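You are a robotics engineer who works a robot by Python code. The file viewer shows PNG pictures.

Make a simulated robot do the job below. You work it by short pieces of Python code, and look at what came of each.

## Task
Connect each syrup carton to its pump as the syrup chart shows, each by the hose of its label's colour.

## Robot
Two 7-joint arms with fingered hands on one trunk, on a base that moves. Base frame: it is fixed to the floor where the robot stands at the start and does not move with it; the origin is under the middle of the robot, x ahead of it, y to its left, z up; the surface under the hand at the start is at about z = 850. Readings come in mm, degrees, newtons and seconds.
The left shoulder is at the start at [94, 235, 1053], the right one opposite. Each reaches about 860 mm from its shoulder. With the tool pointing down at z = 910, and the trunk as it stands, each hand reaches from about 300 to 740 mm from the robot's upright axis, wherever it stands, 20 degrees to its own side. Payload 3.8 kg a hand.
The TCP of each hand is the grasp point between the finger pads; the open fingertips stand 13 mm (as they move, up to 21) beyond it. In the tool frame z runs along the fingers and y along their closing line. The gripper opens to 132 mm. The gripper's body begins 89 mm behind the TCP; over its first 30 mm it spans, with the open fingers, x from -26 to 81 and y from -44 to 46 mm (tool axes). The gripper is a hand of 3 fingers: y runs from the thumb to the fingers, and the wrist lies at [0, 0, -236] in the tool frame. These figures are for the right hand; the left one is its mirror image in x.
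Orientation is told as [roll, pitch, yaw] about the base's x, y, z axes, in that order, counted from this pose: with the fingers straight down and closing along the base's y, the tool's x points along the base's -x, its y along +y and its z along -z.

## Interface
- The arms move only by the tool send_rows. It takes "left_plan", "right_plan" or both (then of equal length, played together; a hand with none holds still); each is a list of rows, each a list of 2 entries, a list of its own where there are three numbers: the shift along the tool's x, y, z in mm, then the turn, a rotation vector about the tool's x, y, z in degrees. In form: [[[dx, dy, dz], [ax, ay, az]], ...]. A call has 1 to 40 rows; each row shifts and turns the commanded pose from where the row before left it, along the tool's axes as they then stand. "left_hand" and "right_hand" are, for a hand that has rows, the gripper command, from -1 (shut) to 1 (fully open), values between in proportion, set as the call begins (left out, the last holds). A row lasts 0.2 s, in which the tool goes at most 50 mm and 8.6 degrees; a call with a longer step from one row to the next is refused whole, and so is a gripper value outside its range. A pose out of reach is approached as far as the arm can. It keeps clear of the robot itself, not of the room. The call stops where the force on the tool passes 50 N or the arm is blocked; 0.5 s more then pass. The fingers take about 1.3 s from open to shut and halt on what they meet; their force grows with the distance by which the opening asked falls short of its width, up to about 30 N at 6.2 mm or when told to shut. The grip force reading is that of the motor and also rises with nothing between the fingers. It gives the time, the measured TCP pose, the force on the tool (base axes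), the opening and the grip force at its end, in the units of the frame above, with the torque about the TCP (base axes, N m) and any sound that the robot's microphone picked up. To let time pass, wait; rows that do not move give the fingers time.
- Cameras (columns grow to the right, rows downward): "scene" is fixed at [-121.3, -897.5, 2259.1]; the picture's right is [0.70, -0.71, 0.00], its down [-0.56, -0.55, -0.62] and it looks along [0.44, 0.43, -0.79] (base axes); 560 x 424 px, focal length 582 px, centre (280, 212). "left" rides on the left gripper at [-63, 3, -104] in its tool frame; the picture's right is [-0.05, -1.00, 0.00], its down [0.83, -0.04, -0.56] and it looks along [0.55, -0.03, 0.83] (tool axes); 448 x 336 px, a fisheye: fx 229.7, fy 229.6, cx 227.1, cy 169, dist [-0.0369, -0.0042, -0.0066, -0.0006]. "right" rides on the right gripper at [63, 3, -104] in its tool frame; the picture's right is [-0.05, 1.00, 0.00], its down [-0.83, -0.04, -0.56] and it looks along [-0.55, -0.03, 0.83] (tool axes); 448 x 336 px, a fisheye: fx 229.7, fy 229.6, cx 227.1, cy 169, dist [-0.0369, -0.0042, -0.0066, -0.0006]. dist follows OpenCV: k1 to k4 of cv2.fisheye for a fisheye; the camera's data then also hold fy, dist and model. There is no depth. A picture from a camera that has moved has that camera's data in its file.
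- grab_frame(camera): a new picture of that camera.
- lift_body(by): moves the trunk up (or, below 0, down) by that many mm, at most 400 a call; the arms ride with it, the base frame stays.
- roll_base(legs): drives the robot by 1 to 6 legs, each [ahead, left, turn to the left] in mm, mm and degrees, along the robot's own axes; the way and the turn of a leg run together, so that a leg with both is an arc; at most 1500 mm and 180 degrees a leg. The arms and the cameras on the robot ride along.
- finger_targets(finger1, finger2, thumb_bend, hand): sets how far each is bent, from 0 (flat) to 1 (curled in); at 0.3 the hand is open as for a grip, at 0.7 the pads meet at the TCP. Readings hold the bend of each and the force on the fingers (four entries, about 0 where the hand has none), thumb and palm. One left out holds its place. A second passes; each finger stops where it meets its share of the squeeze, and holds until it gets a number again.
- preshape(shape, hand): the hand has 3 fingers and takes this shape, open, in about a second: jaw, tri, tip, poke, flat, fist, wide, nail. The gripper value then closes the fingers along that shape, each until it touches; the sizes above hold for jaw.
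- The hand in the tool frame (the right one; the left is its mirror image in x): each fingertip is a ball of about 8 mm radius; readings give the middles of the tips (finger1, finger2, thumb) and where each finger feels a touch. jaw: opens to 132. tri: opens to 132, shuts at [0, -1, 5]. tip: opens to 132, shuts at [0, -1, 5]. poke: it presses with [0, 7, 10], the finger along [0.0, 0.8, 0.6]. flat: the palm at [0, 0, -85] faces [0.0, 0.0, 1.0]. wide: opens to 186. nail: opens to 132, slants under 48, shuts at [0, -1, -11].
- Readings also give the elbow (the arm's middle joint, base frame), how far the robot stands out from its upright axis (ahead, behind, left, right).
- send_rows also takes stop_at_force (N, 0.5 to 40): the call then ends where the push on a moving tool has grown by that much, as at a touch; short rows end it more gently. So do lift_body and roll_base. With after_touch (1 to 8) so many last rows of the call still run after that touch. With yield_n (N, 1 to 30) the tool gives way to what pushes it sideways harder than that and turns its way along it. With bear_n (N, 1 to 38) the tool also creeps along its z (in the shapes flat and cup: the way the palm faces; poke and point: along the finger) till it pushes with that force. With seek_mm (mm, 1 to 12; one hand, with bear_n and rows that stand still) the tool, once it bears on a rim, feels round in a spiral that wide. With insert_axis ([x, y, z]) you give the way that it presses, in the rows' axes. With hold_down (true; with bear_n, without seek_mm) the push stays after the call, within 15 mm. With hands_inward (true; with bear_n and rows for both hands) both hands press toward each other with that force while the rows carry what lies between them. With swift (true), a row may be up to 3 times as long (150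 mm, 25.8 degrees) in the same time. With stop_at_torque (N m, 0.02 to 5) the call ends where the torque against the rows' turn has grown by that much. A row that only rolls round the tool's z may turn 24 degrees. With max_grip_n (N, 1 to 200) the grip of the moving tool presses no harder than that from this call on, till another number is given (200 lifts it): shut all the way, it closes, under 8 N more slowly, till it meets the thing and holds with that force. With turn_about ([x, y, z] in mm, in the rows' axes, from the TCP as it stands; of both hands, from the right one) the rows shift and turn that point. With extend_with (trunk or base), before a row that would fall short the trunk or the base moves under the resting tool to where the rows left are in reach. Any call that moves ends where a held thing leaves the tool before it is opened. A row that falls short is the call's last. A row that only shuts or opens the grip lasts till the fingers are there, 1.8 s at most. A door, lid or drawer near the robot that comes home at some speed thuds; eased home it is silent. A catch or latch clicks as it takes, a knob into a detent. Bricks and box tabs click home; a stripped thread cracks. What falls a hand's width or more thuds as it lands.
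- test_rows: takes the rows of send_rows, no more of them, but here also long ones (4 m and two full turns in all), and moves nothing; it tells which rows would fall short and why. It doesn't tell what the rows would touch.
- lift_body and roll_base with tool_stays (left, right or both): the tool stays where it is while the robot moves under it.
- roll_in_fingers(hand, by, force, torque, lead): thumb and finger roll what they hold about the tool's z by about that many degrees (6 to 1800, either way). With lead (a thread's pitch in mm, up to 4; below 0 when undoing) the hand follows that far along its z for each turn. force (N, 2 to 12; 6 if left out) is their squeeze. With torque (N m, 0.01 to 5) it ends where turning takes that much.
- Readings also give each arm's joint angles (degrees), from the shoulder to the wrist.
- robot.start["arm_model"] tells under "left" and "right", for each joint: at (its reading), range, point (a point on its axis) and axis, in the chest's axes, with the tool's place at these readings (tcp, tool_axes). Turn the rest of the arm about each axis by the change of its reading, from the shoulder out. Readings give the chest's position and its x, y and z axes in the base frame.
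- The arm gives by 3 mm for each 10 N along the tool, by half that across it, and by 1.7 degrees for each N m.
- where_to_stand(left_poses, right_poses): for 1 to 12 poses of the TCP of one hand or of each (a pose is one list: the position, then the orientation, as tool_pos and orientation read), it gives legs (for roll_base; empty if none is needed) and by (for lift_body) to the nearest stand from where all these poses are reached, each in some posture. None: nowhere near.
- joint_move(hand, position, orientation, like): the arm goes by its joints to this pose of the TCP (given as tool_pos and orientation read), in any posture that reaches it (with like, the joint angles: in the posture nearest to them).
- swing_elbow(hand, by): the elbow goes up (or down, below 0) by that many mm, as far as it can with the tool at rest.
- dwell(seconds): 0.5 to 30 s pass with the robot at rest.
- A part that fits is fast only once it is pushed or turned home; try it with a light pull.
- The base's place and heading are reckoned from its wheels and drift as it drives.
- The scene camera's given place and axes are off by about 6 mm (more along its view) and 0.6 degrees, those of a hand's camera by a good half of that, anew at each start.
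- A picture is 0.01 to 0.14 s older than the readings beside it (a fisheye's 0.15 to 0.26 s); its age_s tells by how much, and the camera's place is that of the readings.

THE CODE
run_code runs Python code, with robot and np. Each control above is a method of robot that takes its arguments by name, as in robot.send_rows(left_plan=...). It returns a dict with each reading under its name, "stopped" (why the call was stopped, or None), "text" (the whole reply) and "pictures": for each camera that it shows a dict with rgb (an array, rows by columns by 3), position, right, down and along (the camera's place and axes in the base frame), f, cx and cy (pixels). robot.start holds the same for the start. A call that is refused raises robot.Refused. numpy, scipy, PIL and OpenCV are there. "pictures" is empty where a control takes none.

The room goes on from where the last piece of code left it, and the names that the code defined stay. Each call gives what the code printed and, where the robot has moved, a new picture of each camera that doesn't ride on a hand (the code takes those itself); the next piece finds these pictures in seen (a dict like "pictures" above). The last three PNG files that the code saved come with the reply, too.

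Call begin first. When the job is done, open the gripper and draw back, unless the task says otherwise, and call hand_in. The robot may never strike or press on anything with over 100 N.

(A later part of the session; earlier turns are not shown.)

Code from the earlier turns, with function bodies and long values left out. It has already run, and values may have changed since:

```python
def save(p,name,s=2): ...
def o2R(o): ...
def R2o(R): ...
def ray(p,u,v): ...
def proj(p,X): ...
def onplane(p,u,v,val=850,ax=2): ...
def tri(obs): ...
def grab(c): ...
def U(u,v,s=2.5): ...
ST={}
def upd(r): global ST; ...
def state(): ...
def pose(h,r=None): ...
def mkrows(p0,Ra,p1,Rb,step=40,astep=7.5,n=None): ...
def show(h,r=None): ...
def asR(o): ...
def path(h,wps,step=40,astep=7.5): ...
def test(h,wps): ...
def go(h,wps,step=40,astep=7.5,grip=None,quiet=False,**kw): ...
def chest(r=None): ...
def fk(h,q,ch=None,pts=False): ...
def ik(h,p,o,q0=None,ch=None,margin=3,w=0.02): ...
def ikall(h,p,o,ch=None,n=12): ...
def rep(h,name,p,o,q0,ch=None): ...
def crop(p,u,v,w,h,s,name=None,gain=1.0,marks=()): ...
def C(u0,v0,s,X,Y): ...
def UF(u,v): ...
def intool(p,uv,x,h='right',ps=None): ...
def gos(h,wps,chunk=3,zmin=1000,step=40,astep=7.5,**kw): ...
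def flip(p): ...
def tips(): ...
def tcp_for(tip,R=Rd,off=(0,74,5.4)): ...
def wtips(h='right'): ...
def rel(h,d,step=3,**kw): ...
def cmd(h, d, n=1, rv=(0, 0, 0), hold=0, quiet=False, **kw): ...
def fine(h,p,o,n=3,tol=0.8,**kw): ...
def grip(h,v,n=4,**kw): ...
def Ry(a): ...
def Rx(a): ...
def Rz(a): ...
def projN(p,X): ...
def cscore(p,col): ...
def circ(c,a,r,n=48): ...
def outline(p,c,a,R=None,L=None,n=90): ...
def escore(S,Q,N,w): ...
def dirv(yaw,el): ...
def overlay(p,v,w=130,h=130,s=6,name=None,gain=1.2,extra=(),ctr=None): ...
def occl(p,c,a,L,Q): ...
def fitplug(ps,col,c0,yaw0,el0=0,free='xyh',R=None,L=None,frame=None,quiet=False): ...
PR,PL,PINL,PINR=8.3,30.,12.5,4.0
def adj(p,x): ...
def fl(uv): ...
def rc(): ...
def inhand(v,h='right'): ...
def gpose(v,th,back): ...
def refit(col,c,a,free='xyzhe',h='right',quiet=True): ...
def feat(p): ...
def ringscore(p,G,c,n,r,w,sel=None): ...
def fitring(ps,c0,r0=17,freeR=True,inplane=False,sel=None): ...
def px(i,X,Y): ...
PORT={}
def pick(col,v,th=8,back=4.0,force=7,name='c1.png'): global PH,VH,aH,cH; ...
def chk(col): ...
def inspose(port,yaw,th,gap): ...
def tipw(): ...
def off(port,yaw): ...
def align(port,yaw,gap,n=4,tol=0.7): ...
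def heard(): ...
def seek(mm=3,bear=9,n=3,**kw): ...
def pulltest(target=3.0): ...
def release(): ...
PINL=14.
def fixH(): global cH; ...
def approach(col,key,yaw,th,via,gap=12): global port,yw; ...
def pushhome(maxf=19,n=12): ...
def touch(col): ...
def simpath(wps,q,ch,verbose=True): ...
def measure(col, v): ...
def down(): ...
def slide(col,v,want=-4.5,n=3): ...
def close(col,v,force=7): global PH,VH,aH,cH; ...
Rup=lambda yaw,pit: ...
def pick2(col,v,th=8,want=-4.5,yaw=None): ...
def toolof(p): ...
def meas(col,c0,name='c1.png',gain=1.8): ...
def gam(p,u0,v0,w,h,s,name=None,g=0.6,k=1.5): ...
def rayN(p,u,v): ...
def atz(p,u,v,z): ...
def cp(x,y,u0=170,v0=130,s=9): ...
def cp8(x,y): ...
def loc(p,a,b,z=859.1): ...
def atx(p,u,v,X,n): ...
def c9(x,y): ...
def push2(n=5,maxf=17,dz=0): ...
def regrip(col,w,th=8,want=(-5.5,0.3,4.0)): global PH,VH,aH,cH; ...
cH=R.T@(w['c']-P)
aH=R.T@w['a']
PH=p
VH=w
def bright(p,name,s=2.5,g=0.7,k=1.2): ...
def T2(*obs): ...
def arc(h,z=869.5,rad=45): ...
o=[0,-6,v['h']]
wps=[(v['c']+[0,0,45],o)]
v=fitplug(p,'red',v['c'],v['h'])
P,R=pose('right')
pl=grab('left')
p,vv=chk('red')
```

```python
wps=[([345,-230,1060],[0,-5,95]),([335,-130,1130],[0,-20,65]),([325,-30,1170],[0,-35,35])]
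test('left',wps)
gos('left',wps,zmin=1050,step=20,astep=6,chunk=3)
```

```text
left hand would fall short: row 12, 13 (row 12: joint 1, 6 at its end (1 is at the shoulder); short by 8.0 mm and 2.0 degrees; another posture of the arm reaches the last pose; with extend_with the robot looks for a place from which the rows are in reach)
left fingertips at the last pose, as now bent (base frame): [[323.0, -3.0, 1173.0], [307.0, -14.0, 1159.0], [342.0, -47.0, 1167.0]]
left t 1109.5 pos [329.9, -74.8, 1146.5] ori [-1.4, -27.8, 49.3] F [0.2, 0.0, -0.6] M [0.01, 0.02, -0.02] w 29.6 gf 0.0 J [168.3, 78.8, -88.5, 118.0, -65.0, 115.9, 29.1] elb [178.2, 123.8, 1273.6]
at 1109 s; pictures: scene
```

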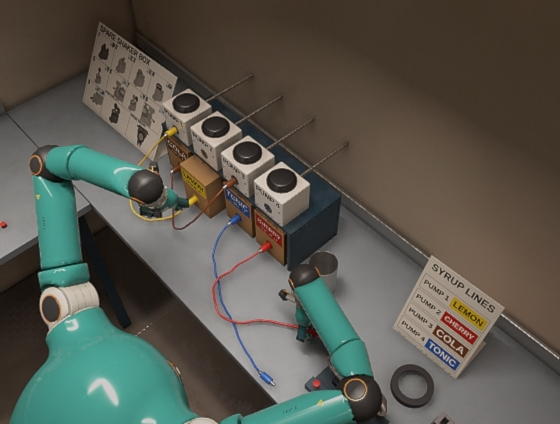

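```python
qa=np.array(ST['left_joint angles'],float)
tp=np.array([350,150,1210.]); to=[0,-45,29]
qb,e=ik('left',tp,to,np.array([95,130,-30,119,-80,85,-35.]),None,6,0.002)[:2]; print(qa,qb,e)
zs=[];xs=[]
for s in np.linspace(0,1,9):
    q=qa+(qb-qa)*s; f=fk('left',q,None,True); zs.append(f[0][2]); xs.append(f[0][0])
    print(np.round(f[0]),'z',np.round(f[1][:,2],2),'elb',np.round(f[2][3]),'wr',np.round(f[2][5]))
if min(zs)>1105 and max(xs)<430 and e<1:
    try:
        r=robot.joint_move(hand='left',position=tp.tolist(),orientation=to,like=qb.tolist()); upd(r); show('left')
    except robot.Refused as e: print('refused',e)
```

```text
[168.3  78.8 -88.5 118.  -65.  115.9  29.1] [ 86.2 129.8 -13.  111.3 -80.3  94.7 -37.2] 9.05984372234599e-05
[ 330.  -77. 1147.] z [ 0.3  0.3 -0.9] elb [ 178.  121. 1275.] wr [ 254. -157. 1356.]
[ 347.  -64. 1134.] z [ 0.3  0.2 -0.9] elb [ 179.  150. 1239.] wr [ 272. -111. 1353.]
[ 362.  -41. 1126.] z [ 0.3  0.1 -0.9] elb [ 168.  176. 1208.] wr [ 284.  -62. 1348.]
[ 372.   -9. 1122.] z [ 0.4  0.  -0.9] elb [ 146.  198. 1183.] wr [ 286.  -15. 1342.]
[ 377.   28. 1124.] z [ 0.4  0.  -0.9] elb [ 117.  214. 1168.] wr [ 278.   27. 1338.]
[ 376.   68. 1132.] z [ 0.5  0.  -0.9] elb [  82.  223. 1164.] wr [ 262.   60. 1339.]
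[ 369.  106. 1150.] z [ 0.5  0.1 -0.8] elb [  47.  224. 1171.] wr [ 241.   79. 1347.]
[ 359.  135. 1176.] z [ 0.6  0.2 -0.8] elb [  16.  216. 1188.] wr [ 221.   83. 1360.]
[ 350.  150. 1210.] z [ 0.6  0.3 -0.7] elb [  -9.  200. 1213.] wr [ 204.   69. 1377.]
left t 1112.8 pos [348.7, 149.5, 1208.6] ori [0.0, -44.9, 29.1] F [0.3, 0.4, -1.0] M [0.0, -0.03, 0.0] w 29.6 gf 0.1 J [85.6, 130.0, -12.6, 111.7, -80.1, 94.6, -36.7] elb [-10.2, 200.8, 1214.6]
at 1113 s; pictures: scene
```

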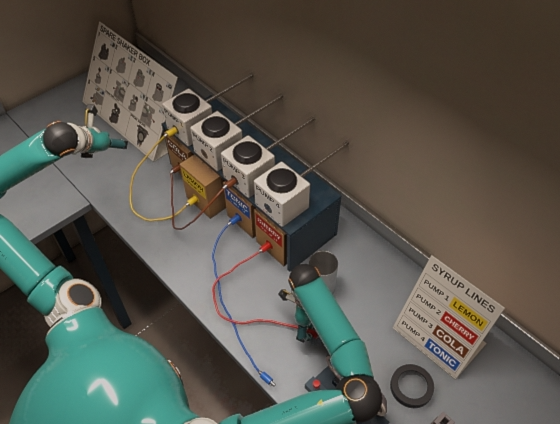

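```python
wps=[([432,-460,940],[0,-6,-74]),([420,-430,1020],[0,-6,-55]),([400,-360,1085],[0,-6,-25]),([390,-310,1100],[0,-6,-10])]
test('right',wps)
gos('right',wps,zmin=1000,step=14,astep=4,chunk=5)
p,vv=chk('red'); save(p,'c0.png',2.5)
```

```text
every row is in reach
right fingertips at the last pose, as now bent (base frame): [[381.0, -294.0, 1093.0], [405.0, -296.0, 1096.0], [388.0, -325.0, 1096.0]]
right t 1119.7 pos [389.2, -310.0, 1099.7] ori [-0.1, -6.0, -10.2] F [0.0, 0.1, -0.5] M [0.0, 0.02, 0.0] w 14.2 gf 6.5 J [148.4, 43.0, -72.0, 85.3, 115.1, -105.9, -1.0] elb [293.4, -579.2, 1239.0]  
   plug pixel shift [-0.2  1.2] w 14.2 score 2.20
at 1120 s; pictures: scene, c0.png
```

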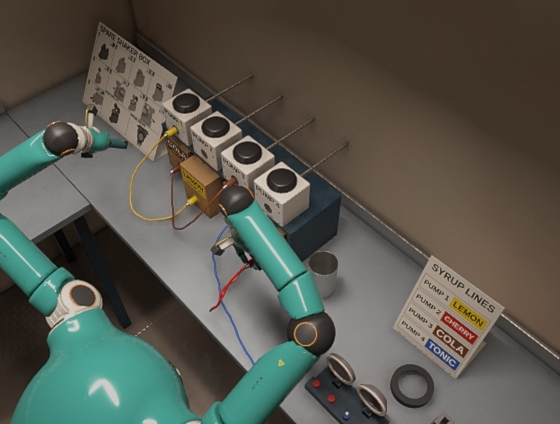

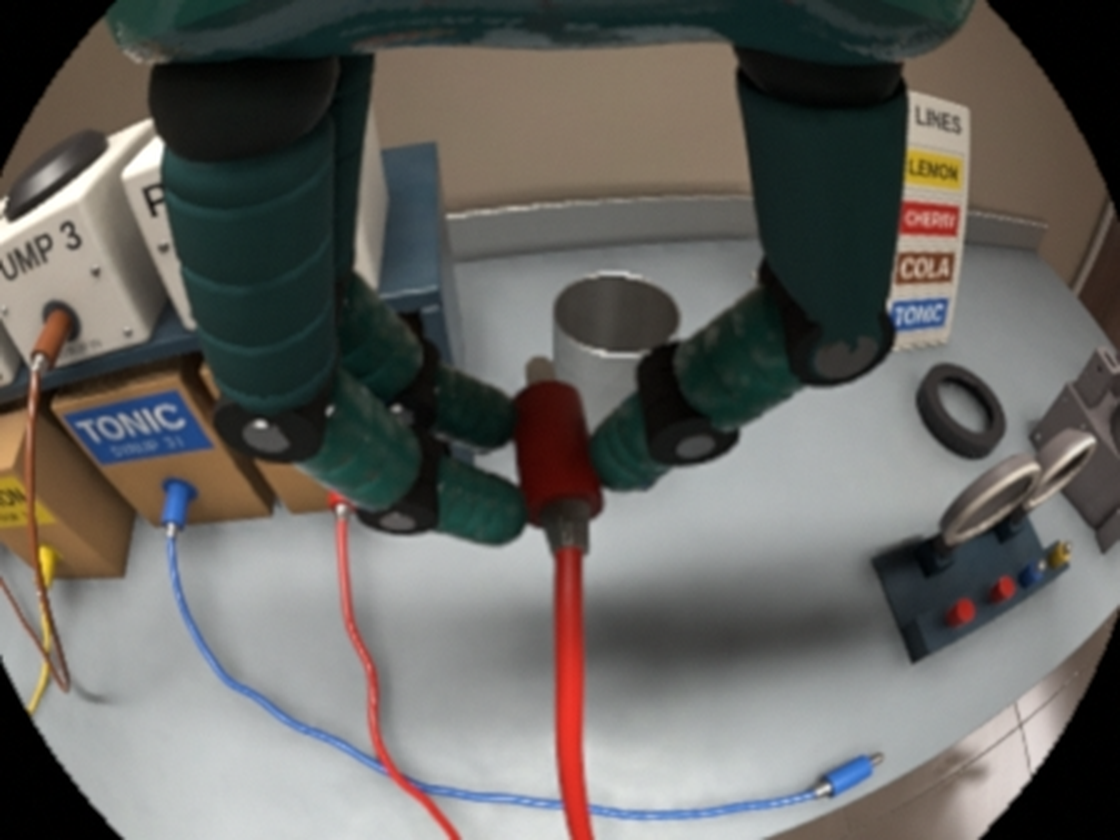

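```python
r=robot.roll_base(legs=[[0,180,0]]); upd(r); show('right')
p,vv=chk('red'); save(p,'c0.png',2)
if not r['stopped']:
    r=robot.roll_base(legs=[[0,180,0],[50,0,0]]); upd(r); show('right')
    p,vv=chk('red'); save(p,'c1.png',2)
print(ST['robot x, y, heading'])
print('P2',fitring([p],PORT['p2']+[3,2,1],14.8,freeR=False,inplane=True), fitring([p],PORT['p2']+[3,2,1],14.8,freeR=False))
```

```text
right t 1122.0 pos [392.1, -128.4, 1099.5] ori [-0.1, -6.0, -9.5] F [0.4, -1.0, 0.1] M [0.01, -0.02, 0.06] w 14.3 gf 7.0 J [148.3, 43.0, -71.9, 85.3, 115.1, -105.9, -1.4] elb [297.3, -396.1, 1235.8]  
   plug pixel shift [-0.2  0.8] w 14.3 score 2.05
right t 1125.3 pos [443.7, 57.7, 1098.7] ori [0.1, -6.1, -9.2] F [-0.3, 0.4, -1.2] M [-0.03, -0.01, 0.01] w 14.6 gf 7.1 J [148.3, 43.0, -71.9, 85.3, 115.0, -105.8, -1.4] elb [350.0, -210.2, 1235.8]  
   plug pixel shift [0.1 1. ] w 14.6 score 2.00
[-12.4, 51.8, -0.2]
P2 (array([ 563.5,   70.7, 1065.8]), 14.8, np.float64(2.073413290897986)) (array([ 560.9,   70.7, 1067.5]), 14.8, np.float64(2.0897207625370675))
at 1125 s; pictures: scene, c0.png, c1.png
```

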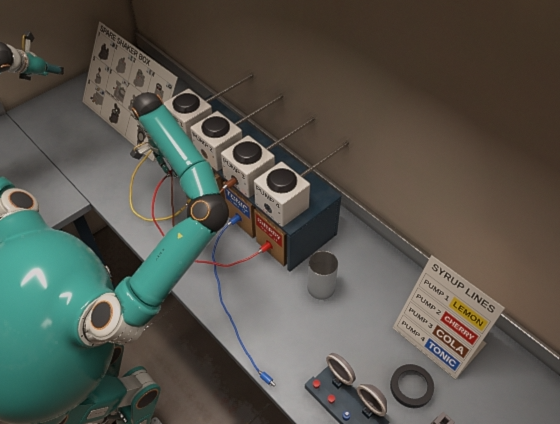

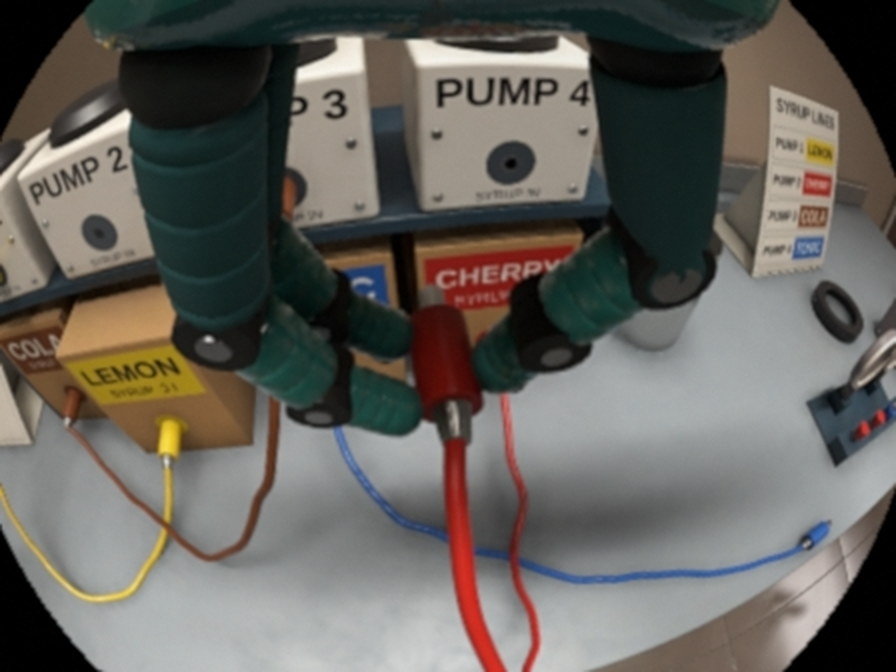

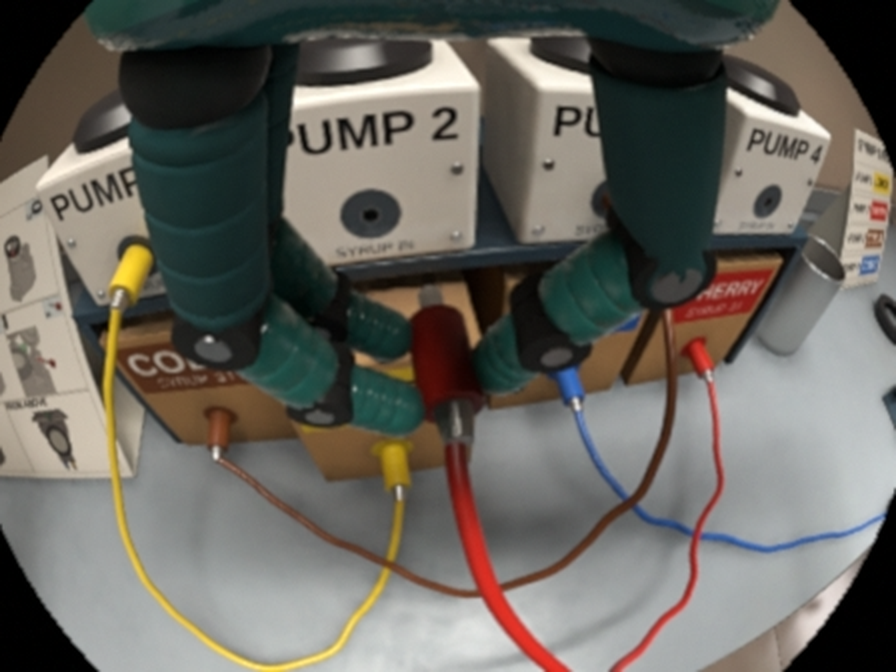

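```python
r=robot.lift_body(by=45,tool_stays='right'); upd(r); show('right')
p,vv=chk('red')
yw=-3.5; D=dirv(yw,0)
def insp(port,gap):
    from scipy.optimize import least_squares
    f=lambda x:(o2R([0,x[0],x[1]])@aH-dirv(yw,0))
    x=least_squares(f,[-6,yw]).x; oo=[0,x[0],x[1]]; R=o2R(oo)
    return port-dirv(yw,0)*gap-R@(cH+aH*(PL/2+PINL)),oo
port=np.array([563.0,70.7,1066.3])
q=insp(port,45); print(q)
test('right',[q,insp(port,-25)])
gos('right',[q],zmin=1000,step=12,astep=3,chunk=4,stop_at_force=5)
p,vv=chk('red'); pa=p
r1=fitring([p],port,14.8,freeR=False,inplane=True); print(r1, fitring([p],port,14.8,freeR=False))
port=r1[0]
gos('right',[insp(port,14)],zmin=1000,step=6,astep=3,chunk=4,stop_at_force=3)
p,vv=chk('red')
r1=fitring([p],port,14.8,freeR=False,inplane=True,sel=lambda d:d[:,2]>-7); print(r1, fitring([pa,p],port,14.8,freeR=False,sel=lambda d:d[:,2]>-7), off(r1[0],yw))
port=r1[0]
overlay(p,vv,160,150,6,'c1.png',1.3,projN(p,port[None]) )
```

```text
right t 1126.8 pos [443.2, 57.6, 1098.3] ori [0.0, -6.0, -9.2] F [-1.2, 0.2, -0.2] M [-0.04, -0.05, 0.0] w 14.6 gf 7.4 J [140.1, 43.1, -74.4, 90.0, 112.8, -99.9, -0.9] elb [349.0, -221.2, 1269.0]  
   plug pixel shift [0.1 0.8] w 14.6 score 1.97
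(array([ 483.7,   75.7, 1072.3]), [0, np.float64(-6.410237806689257), np.float64(-9.376346106806256)])
every row is in reach
right fingertips at the last pose, as now bent (base frame): [[543.0, 87.0, 1067.0], [567.0, 86.0, 1070.0], [550.0, 56.0, 1070.0]]
right t 1129.9 pos [483.0, 77.3, 1073.9] ori [0.0, -6.6, -9.1] F [-0.4, -1.3, -0.9] M [0.02, -0.03, 0.03] w 14.6 gf 6.3 J [137.5, 38.0, -76.2, 81.8, 107.9, -98.1, -5.7] elb [362.1, -197.2, 1249.7]  
   plug pixel shift [0.  1.1] w 14.6 score 1.69
(array([ 563. ,   70.5, 1065. ]), 14.8, np.float64(1.696684080712561)) (array([ 557. ,   71.6, 1068.9]), 14.8, np.float64(1.961578138573754))
right t 1132.1 pos [513.8, 72.5, 1070.0] ori [0.1, -6.6, -9.7] F [0.0, 0.2, -0.3] M [-0.02, -0.02, 0.01] w 14.7 gf 7.5 J [136.9, 36.7, -78.1, 74.9, 106.8, -97.8, -11.4] elb [364.2, -186.9, 1245.3]  
   plug pixel shift [0.1 1.2] w 14.7 score 1.55
(array([ 563. ,   70.9, 1065.8]), 14.8, np.float64(1.3704114862348236)) (array([ 558.9,   71.3, 1068.2]), 14.8, np.float64(1.7528991638953126)) [-14.7  -1.7  -1.7]
crop origin 142 107 scale 6
at 1132 s; pictures: scene, c1.png
```

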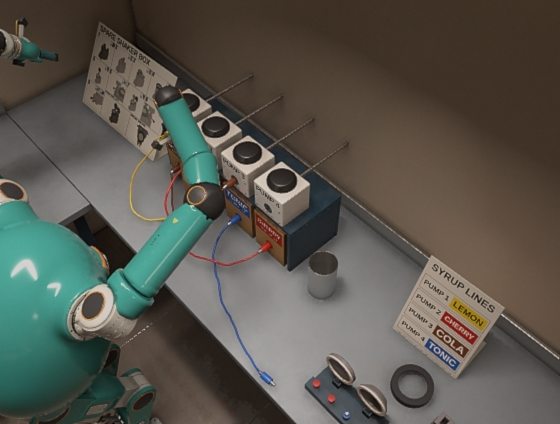

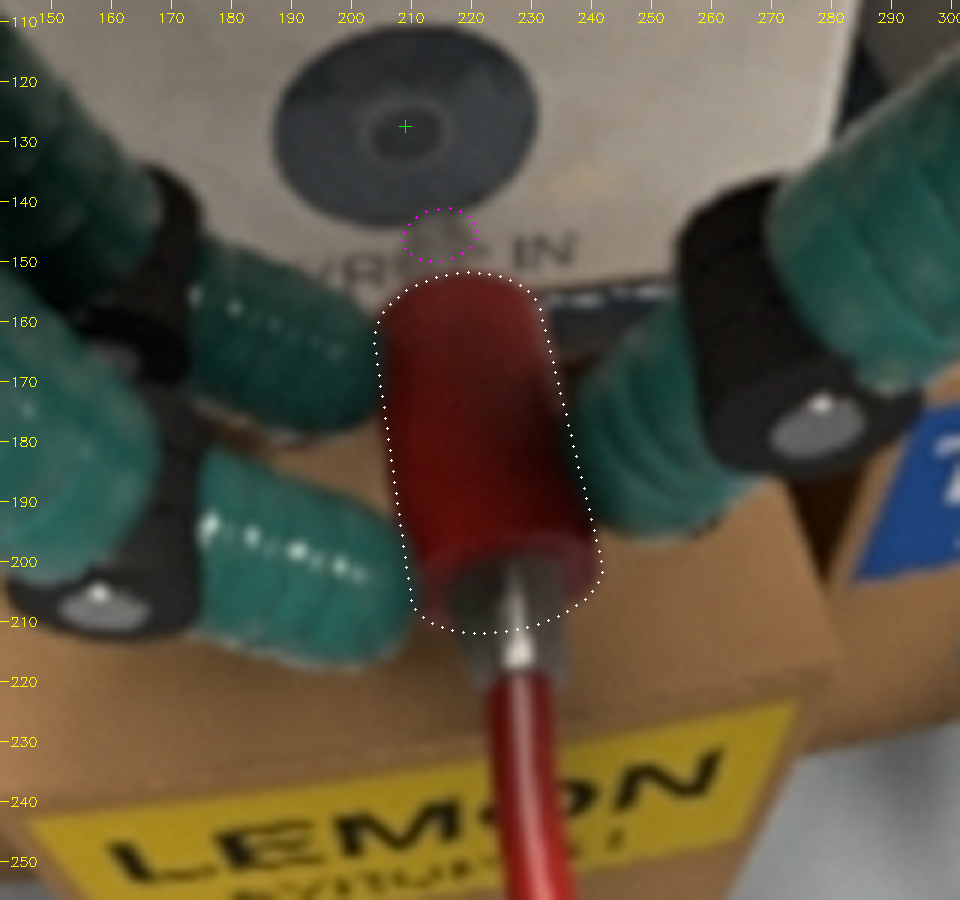

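```python
port=np.array([559.8,71.2,1067.7])
touch('red')
print(ST['right_wrist_force'],ST['right_touch'],ST['right_finger forces'])
p=rc(); gam(p,165,105,110,110,9,'c0.png',g=0.7,k=1.5)
```

```text
off [-2.7  0.9  0.1]
touch off [ 6.4 -1.2  0.5] False
   plug pixel shift [-0.3  1.6] w 14.6 score 1.41
ring now [ 559.9   73.1 1068. ] off to it [ 6.4 -3.1  0.2]
crop origin 157 100 scale 6
[-0.2, 0.2, -1.6] [[11.4, 7.6, 4.6], [-11.4, 10.0, 7.7], [0.8, -8.9, 6.0]] [2.8, 2.1, 0.1, 0.0, 4.7, 0.1]
at 1135 s; pictures: scene, c1.png, c0.png
```

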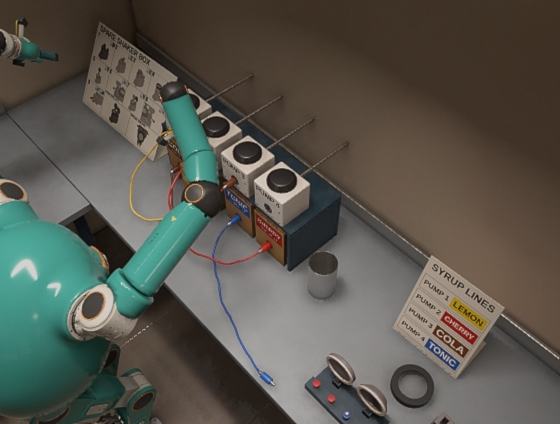

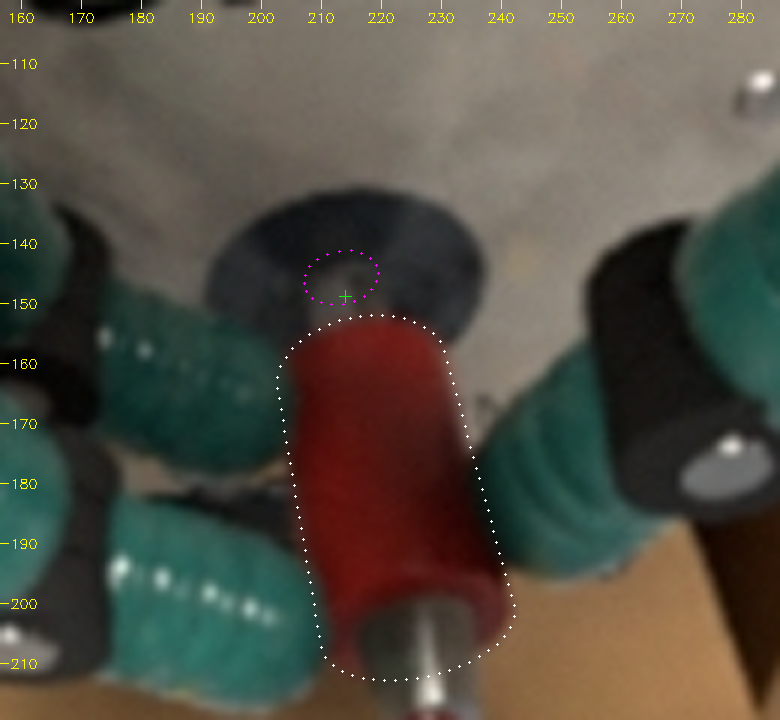

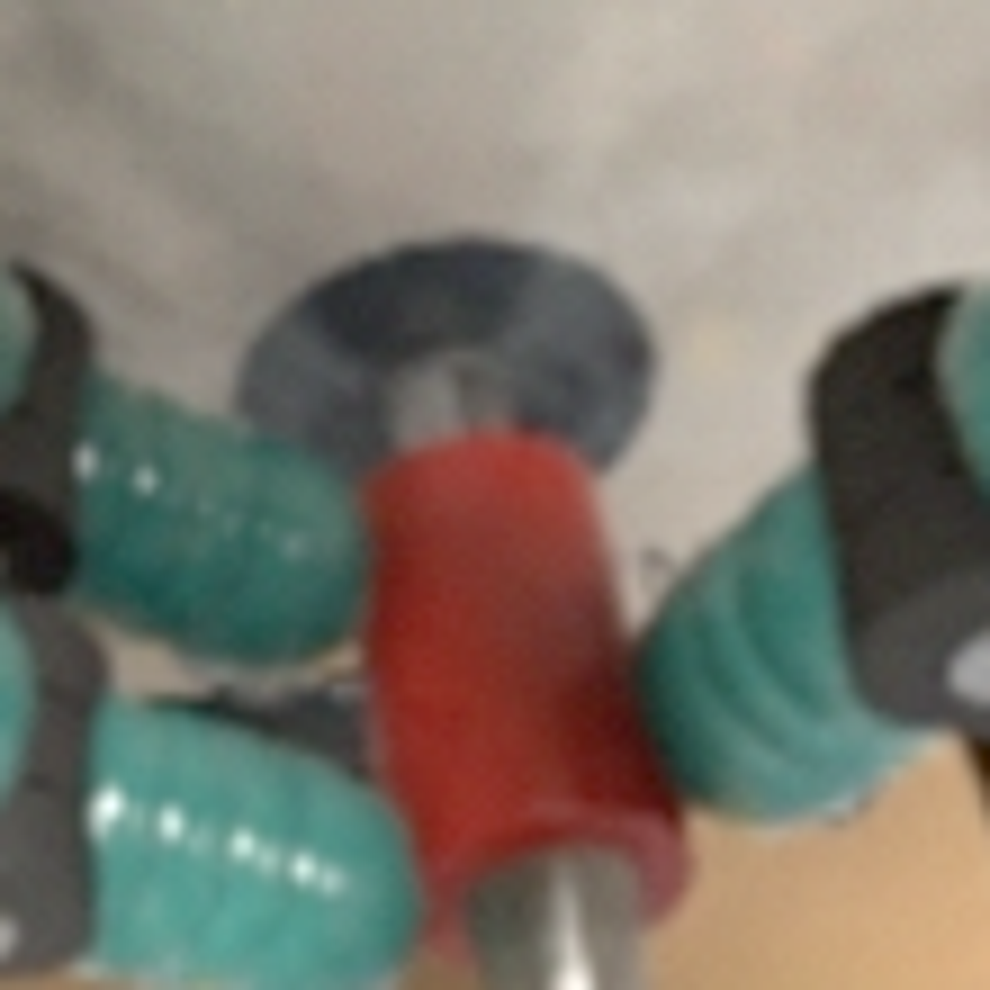

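```python
snap=pushhome(maxf=11,n=7)
print(snap, ST['right_tool_pos'],ST['right_touch'],ST['right_grip_width'])
p,vv=chk('red'); gam(p,165,105,110,110,9,'c0.png',g=0.7,k=1.5)
```

```text
off [ 7.9 -1.3  1. ] F [-2.8 -0.  -0.4] ori [0.1, -6.5, -9.7] fing [5.5, 3.9, 0.0, 0.0, 9.0] 
  off [11.1 -1.8 -1. ] F [-3.2  0.4  0.2] ori [0.1, -6.5, -9.7] fing [5.6, 4.6, 0.1, 0.0, 9.1] 
  off [11.9 -0.8  0.7] F [-4.1  0.  -0.2] ori [0.0, -6.5, -9.7] fing [5.4, 4.1, 0.0, 0.0, 9.2] 
  off [13.2 -1.  -0.4] F [-6.9  0.8  0.3] ori [0.0, -6.3, -9.5] fing [9.0, 6.7, 0.0, 0.0, 14.8] 
  off [13.8 -0.2 -0.4] F [-8.5  0.8 -0.6] ori [0.0, -6.2, -9.5] fing [9.0, 6.7, 0.0, 0.1, 15.1] 
  off [14.7  0.2 -0.4] F [-12.2   0.    0.2] ori [-0.2, -6.1, -9.4] fing [8.9, 6.6, 0.0, 0.0, 16.0] 
False [540.1, 72.8, 1073.5] [[10.7, 8.1, 4.7], [-12.3, 8.5, 6.6], [1.0, -9.8, 6.1]] 13.1
   plug pixel shift [0.7 1.8] w 13.1 score 1.43
at 1144 s; pictures: scene, c0.png
```

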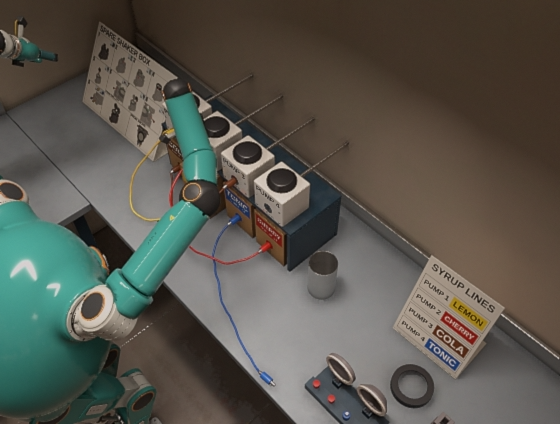

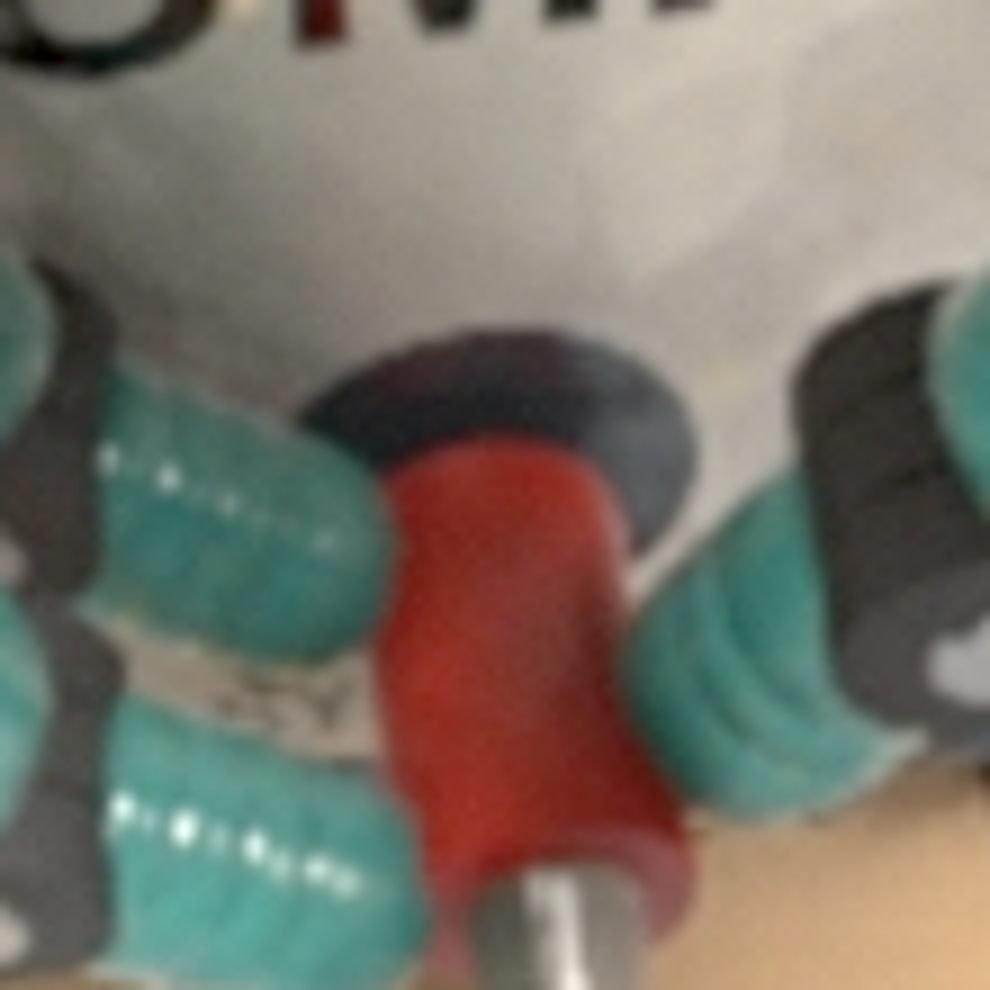

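```python
def relax():
    for i in range(6):
        F=np.array(ST.get('right_mean force') or ST['right_wrist_force'])@dirv(yw,0)
        if F>-1.5: break
        cmd('right',-dirv(yw,0)*min(3,max(1,-F*0.35)),n=2,hold=3,quiet=True)
def regrip2(col,zc,want=-5.8,th=8):
    global cH,aH,PH,VH,port
    relax(); grip('right',-0.6,5); heard()
    cmd('right',-dirv(yw,0)*4,n=2,hold=2,quiet=True)
    p=rc(); rr=fitring([p],port,14.8,freeR=False,sel=lambda d:d[:,2]>-4); print('ring',rr)
    P,R=pose('right')
    w=fitplug(p,col,np.array([P[0]+9,P[1],zc]),yw,free='xyh')
    R2=o2R([0,-th,yw]); P2=w['c']-R2@np.array([want-0.5,0.3,4.3])
    fine('right',P2,[0,-th,yw],n=1,step=2,astep=2,stop_at_force=3)
    for i in range(6):
        p=rc(); w=fitplug(p,col,w['c'],yw,free='xyh',quiet=True)
        P,R=pose('right'); e=R.T@(w['c']-P); print('  in tool',e)
        d=e-np.array([want,0.3,4.3])
        if -1.2<d[0]<0.7 and abs(d[1])<2 and -2<d[2]<1.5: break
        cmd('right',R@(d*0.7),n=2,hold=2,quiet=True,stop_at_force=3)
    cmd('right',(0,0,0),n=1,hold=9,max_grip_n=7,right_hand=-1)
    p=rc(); w=fitplug(p,col,w['c'],yw,free='xyh',quiet=True)
    P,R=pose('right'); cH=R.T@(w['c']-P); aH=R.T@w['a']; PH=p; VH=w
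    print('cH',cH,'aH',aH,'w',ST['right_grip_width'],ST['right_touch'],'off',off(port,yw))
    overlay(p,w,130,130,7,'c1.png')
    return w
w=regrip2('red',1067.7)
```

```text
right t 1149.4 pos [539.3, 72.5, 1071.5] ori [0.2, -6.4, -9.7] F [-1.6, 0.6, 0.2] M [0.0, -0.01, -0.01] w 26.9 gf 0.1 J [136.4, 34.0, -77.9, 67.1, 105.1, -99.0, -16.7] elb [361.9, -175.1, 1243.0]  
   tips [[11.8, 20.8, 4.9], [-11.8, 23.6, 5.8], [-0.1, -21.8, 4.4]] [0.0, 0.4, 0.1, 0.0, 0.1, 0.1]
ring (array([ 557.2,   72. , 1070.9]), 14.8, np.float64(1.1456470028448904))
fit red [ 541.3   72.7 1067.7] yaw -4.4 el 0.0 R 8.55 L 30.0 score 1.47
right t 1151.5 pos [534.0, 72.9, 1072.3] ori [-0.3, -7.7, -3.7] F [-0.7, 0.5, -0.3] M [-0.01, 0.0, 0.0] w 27.1 gf 0.1 J [136.1, 34.9, -77.0, 70.1, 104.0, -98.4, -20.6] elb [363.0, -180.9, 1243.7]  
  in tool [-8.   0.9  5.7]
  in tool [-4.2 -0.6  4.9]
  in tool [-5.2  1.3  2.8]
right t 1156.5 pos [535.7, 71.7, 1070.0] ori [-0.4, -7.7, -3.8] F [0.1, -0.7, 0.3] M [0.01, -0.02, 0.0] w 13.0 gf 7.3 J [135.9, 35.0, -77.0, 70.1, 103.8, -98.4, -20.7] elb [365.0, -181.8, 1239.5]  
   mean F [0.01, -0.06, -0.06] fing [3.6, 2.0, 0.0, 0.0, 5.7, 0.1] 
cH [-5.4  0.7  3.1] aH [-1.  -0.   0.1] w 13.0 [[9.0, 7.3, 6.1], [-10.5, 7.6, 6.9], [0.1, -9.5, 6.0]] off [10.7 -0.9  0. ]
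crop origin 157 112 scale 7
at 1157 s; pictures: scene, c1.png
```

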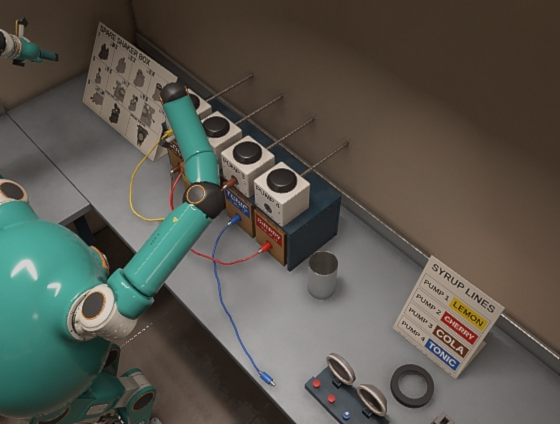

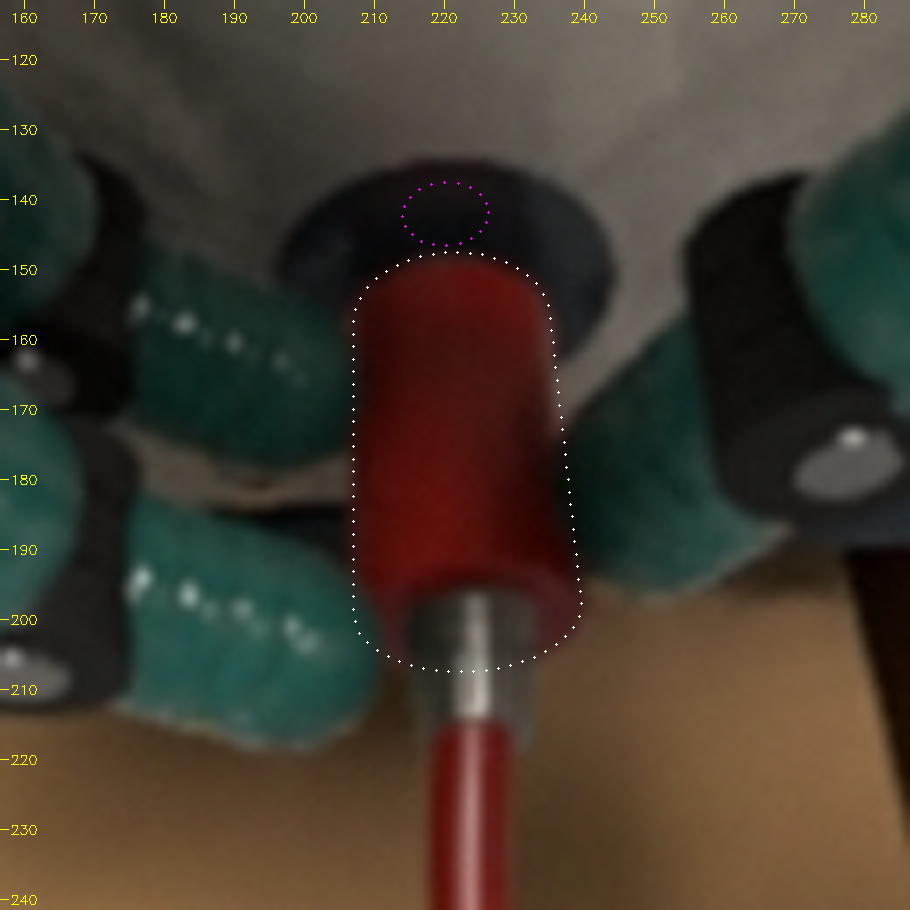

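```python
snap=pushhome(maxf=18,n=8)
print(snap, ST['right_tool_pos'],ST['right_touch'],ST['right_grip_width'])
p=rc(); gam(p,170,110,110,110,9,'c0.png',g=0.7,k=1.6)
```

```text
off [10.6  0.1  1.2] F [-4.4 -1.2  0.6] ori [-0.4, -7.5, -3.5] fing [6.0, 3.8, 0.0, 0.0, 11.0] 
  off [10.9 -0.2  1.6] F [-7.8  0.2  0.3] ori [-0.4, -7.5, -3.5] fing [9.1, 6.5, 0.0, 0.0, 15.5] 
  off [10.7  0.8  2.1] F [-11.2  -0.2   0.1] ori [-0.4, -7.4, -3.5] fing [9.6, 6.6, 0.0, 0.0, 16.3] 
  off [15.4  0.3  1.8] F [-10.4  -0.4   1. ] ori [-0.4, -7.5, -3.5] fing [9.2, 6.9, 0.0, 0.1, 16.2] 
['heard: snap']
True [540.5, 72.5, 1071.9] [[10.0, 8.5, 5.9], [-11.5, 7.4, 6.6], [-0.5, -9.0, 5.6]] 12.1
at 1163 s; pictures: scene, c0.png
```

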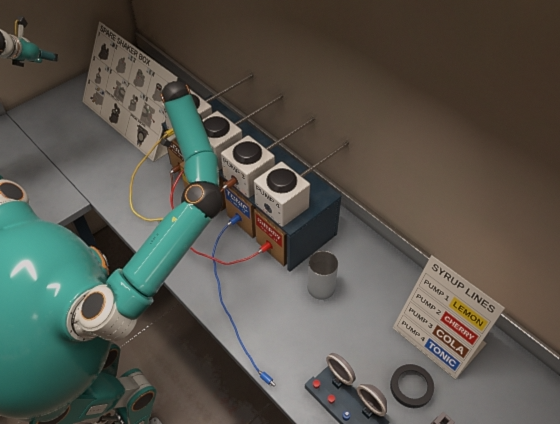

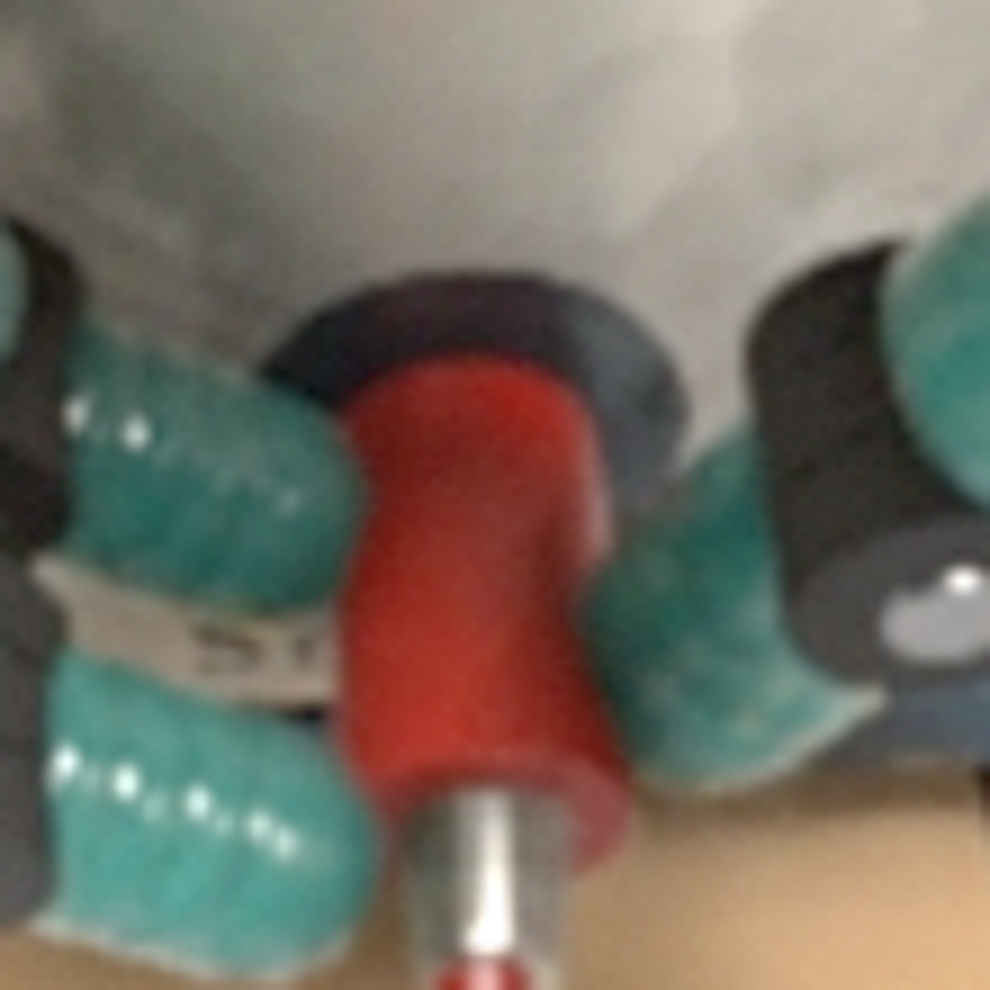

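```python
push2(2,14)
p=rc(); gam(p,170,110,110,110,9,'c1.png',g=0.7,k=1.6)
pulltest()
release()
p=rc(); bright(p,'c0.png')
```

```text
off [17.3  0.1  0.9] F [-12.5  -1.5   1. ] fing [9.2, 6.1, 0.0, 0.0, 17.0] w 12.1 
  off [16.8  0.   2.9] F [-16.   -1.6   2.5] fing [9.1, 6.7, 0.1, 0.1, 17.5] w 11.9 
  pull -13.4 N depth 16.7;  pull -10.1 N depth 16.4;  pull -5.6 N depth 16.2;  pull -0.6 N depth 15.8;  pull 2.3 N depth 15.0;  pull 3.8 N depth 14.8;
right t 1174.2 pos [539.8, 71.7, 1072.7] ori [-0.3, -8.0, -3.7] F [-0.2, 0.0, 0.2] M [0.0, -0.02, 0.01] w 33.2 gf 0.2 J [136.0, 34.8, -78.0, 69.2, 104.0, -97.6, -21.6] elb [365.1, -178.2, 1244.2]  
   tips [[12.1, 25.8, 5.4], [-12.5, 25.5, 5.4], [-0.5, -26.3, 4.3]] [0.0, 0.1, 0.1, 0.0, 0.0, 0.0]
right t 1177.6 pos [506.0, 74.0, 1114.4] ori [-0.2, -8.0, -3.2] F [0.2, 0.1, 0.3] M [0.02, 0.0, 0.01] w 33.2 gf 0.1 J [139.5, 36.3, -74.8, 72.6, 106.8, -101.9, -18.0] elb [353.6, -183.9, 1262.4]  
   mean F None fing [0.0, 0.0, 0.0, 0.1, 0.0, 0.0]
at 1178 s; pictures: scene, c1.png, c0.png
```

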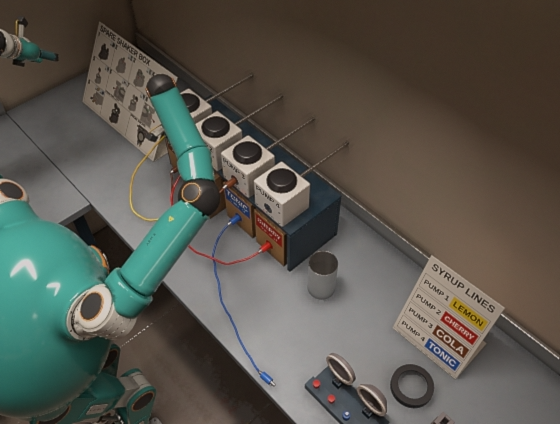

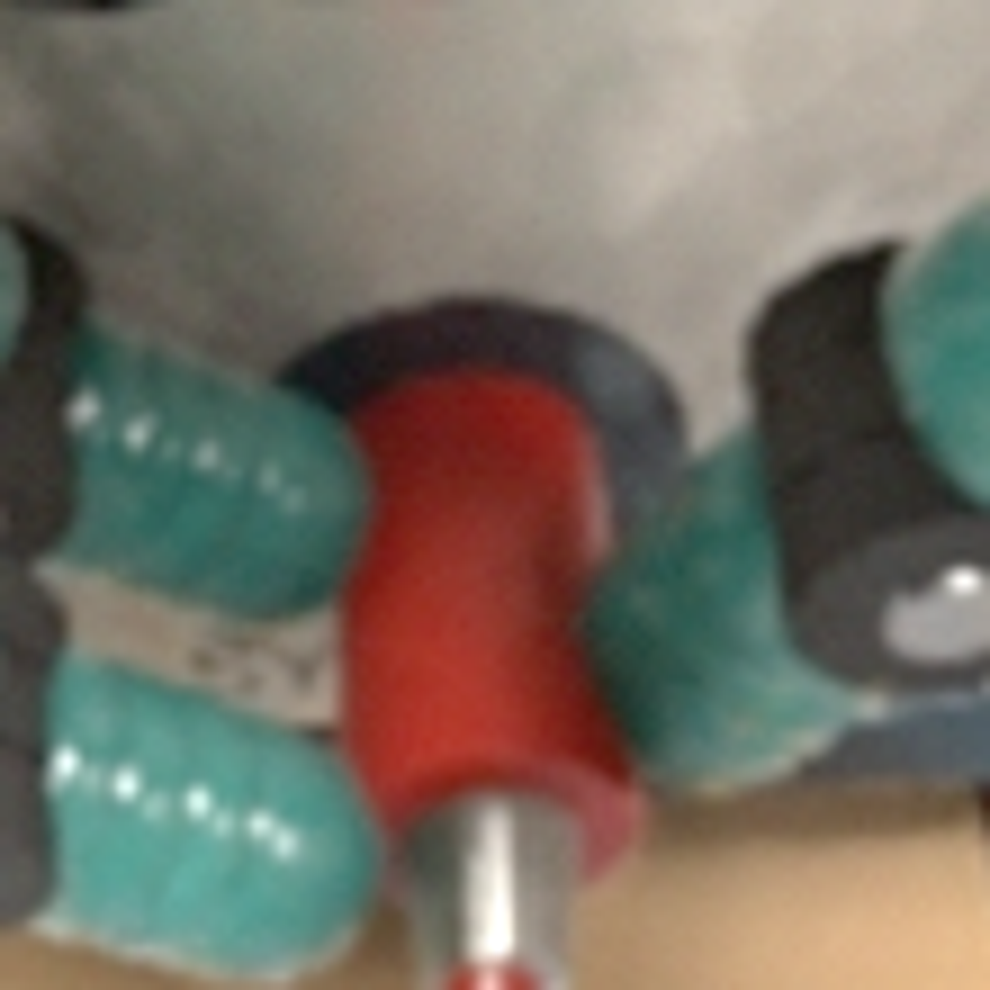

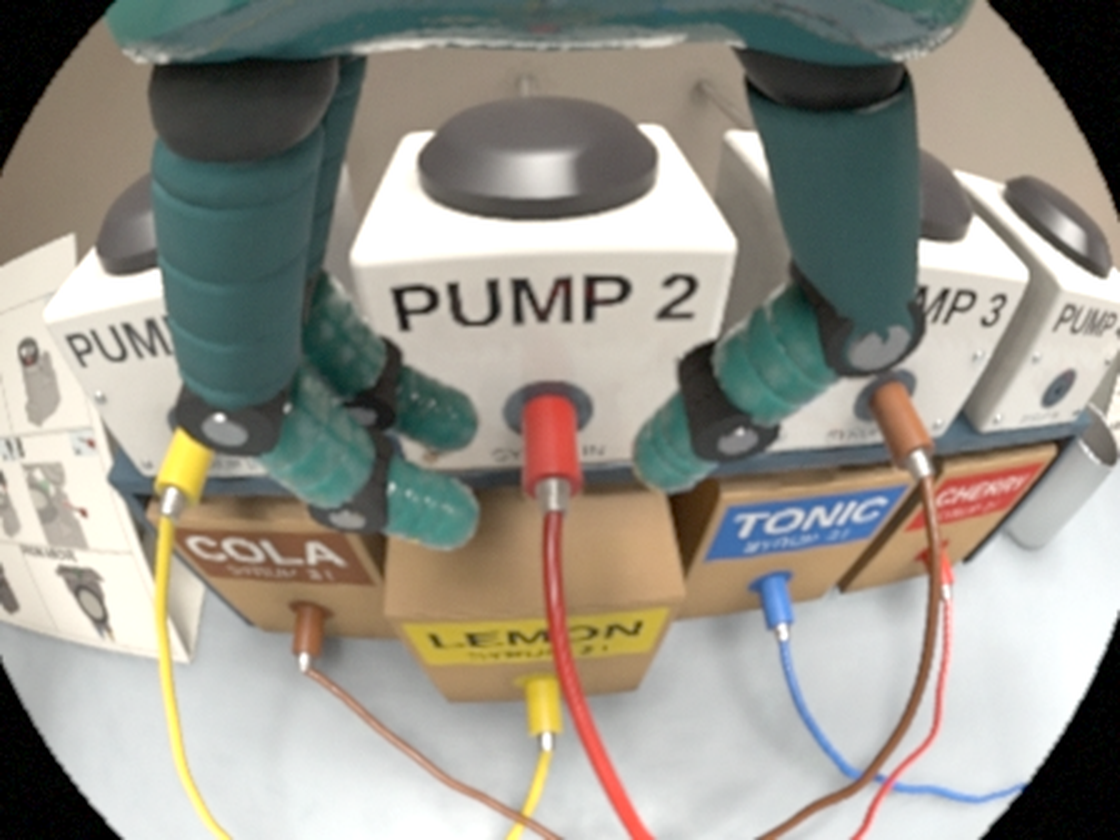

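```python
o=[0,-8,-4.5]
wps=[([470,70,1155],o),([420,20,1175],o),([400,-110,1175],o)]
test('right',wps)
gos('right',wps,zmin=1000,step=30,chunk=4)
r=robot.roll_base(legs=[[-70,0,0],[0,-335,0]]); upd(r); print(r['stopped'],ST['robot x, y, heading'])
r=robot.lift_body(by=-45); upd(r); show('right'); print(ST['chest position'],ST['left_tool_pos'])
wps=[([300,-450,1010],[0,-6,-60])]
test('right',wps)
gos('right',wps,zmin=1000,step=20,astep=6,chunk=4)
p=rc(); save(p,'c0.png',2.5)
```

```text
every row is in reach
right fingertips at the last pose, as now bent (base frame): [[391.0, -84.0, 1168.0], [415.0, -86.0, 1172.0], [399.0, -136.0, 1172.0]]
right t 1180.8 pos [400.1, -110.8, 1176.4] ori [-0.2, -7.9, -4.5] F [-0.6, -0.7, -0.5] M [-0.02, 0.03, 0.0] w 33.4 gf 0.0 J [145.8, 71.6, -72.1, 103.9, 121.8, -108.6, -15.0] elb [265.8, -362.9, 1289.2]  
None [-84.2, -292.5, -0.5]
right t 1186.0 pos [326.5, -457.1, 1132.4] ori [0.3, -7.7, -4.6] F [-0.4, 0.0, -0.4] M [0.01, 0.02, -0.01] w 33.4 gf 0.0 J [142.4, 70.2, -59.3, 105.1, 120.3, -115.2, -9.2] elb [227.8, -704.8, 1219.8]  
[-37.8, -293.3, 1049.1] [325.4, 170.6, 1211.0]
every row is in reach
right fingertips at the last pose, as now bent (base frame): [[317.0, -428.0, 1002.0], [329.0, -449.0, 1006.0], [279.0, -464.0, 1006.0]]
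right t 1189.4 pos [300.6, -449.3, 1010.4] ori [-0.1, -6.5, -59.9] F [-0.6, -0.1, -0.4] M [-0.01, 0.02, -0.02] w 33.4 gf 0.0 J [146.0, 73.2, -81.3, 122.8, 119.8, -97.2, 50.8] elb [219.1, -715.5, 1217.1]
at 1189 s; pictures: scene, c0.png
```

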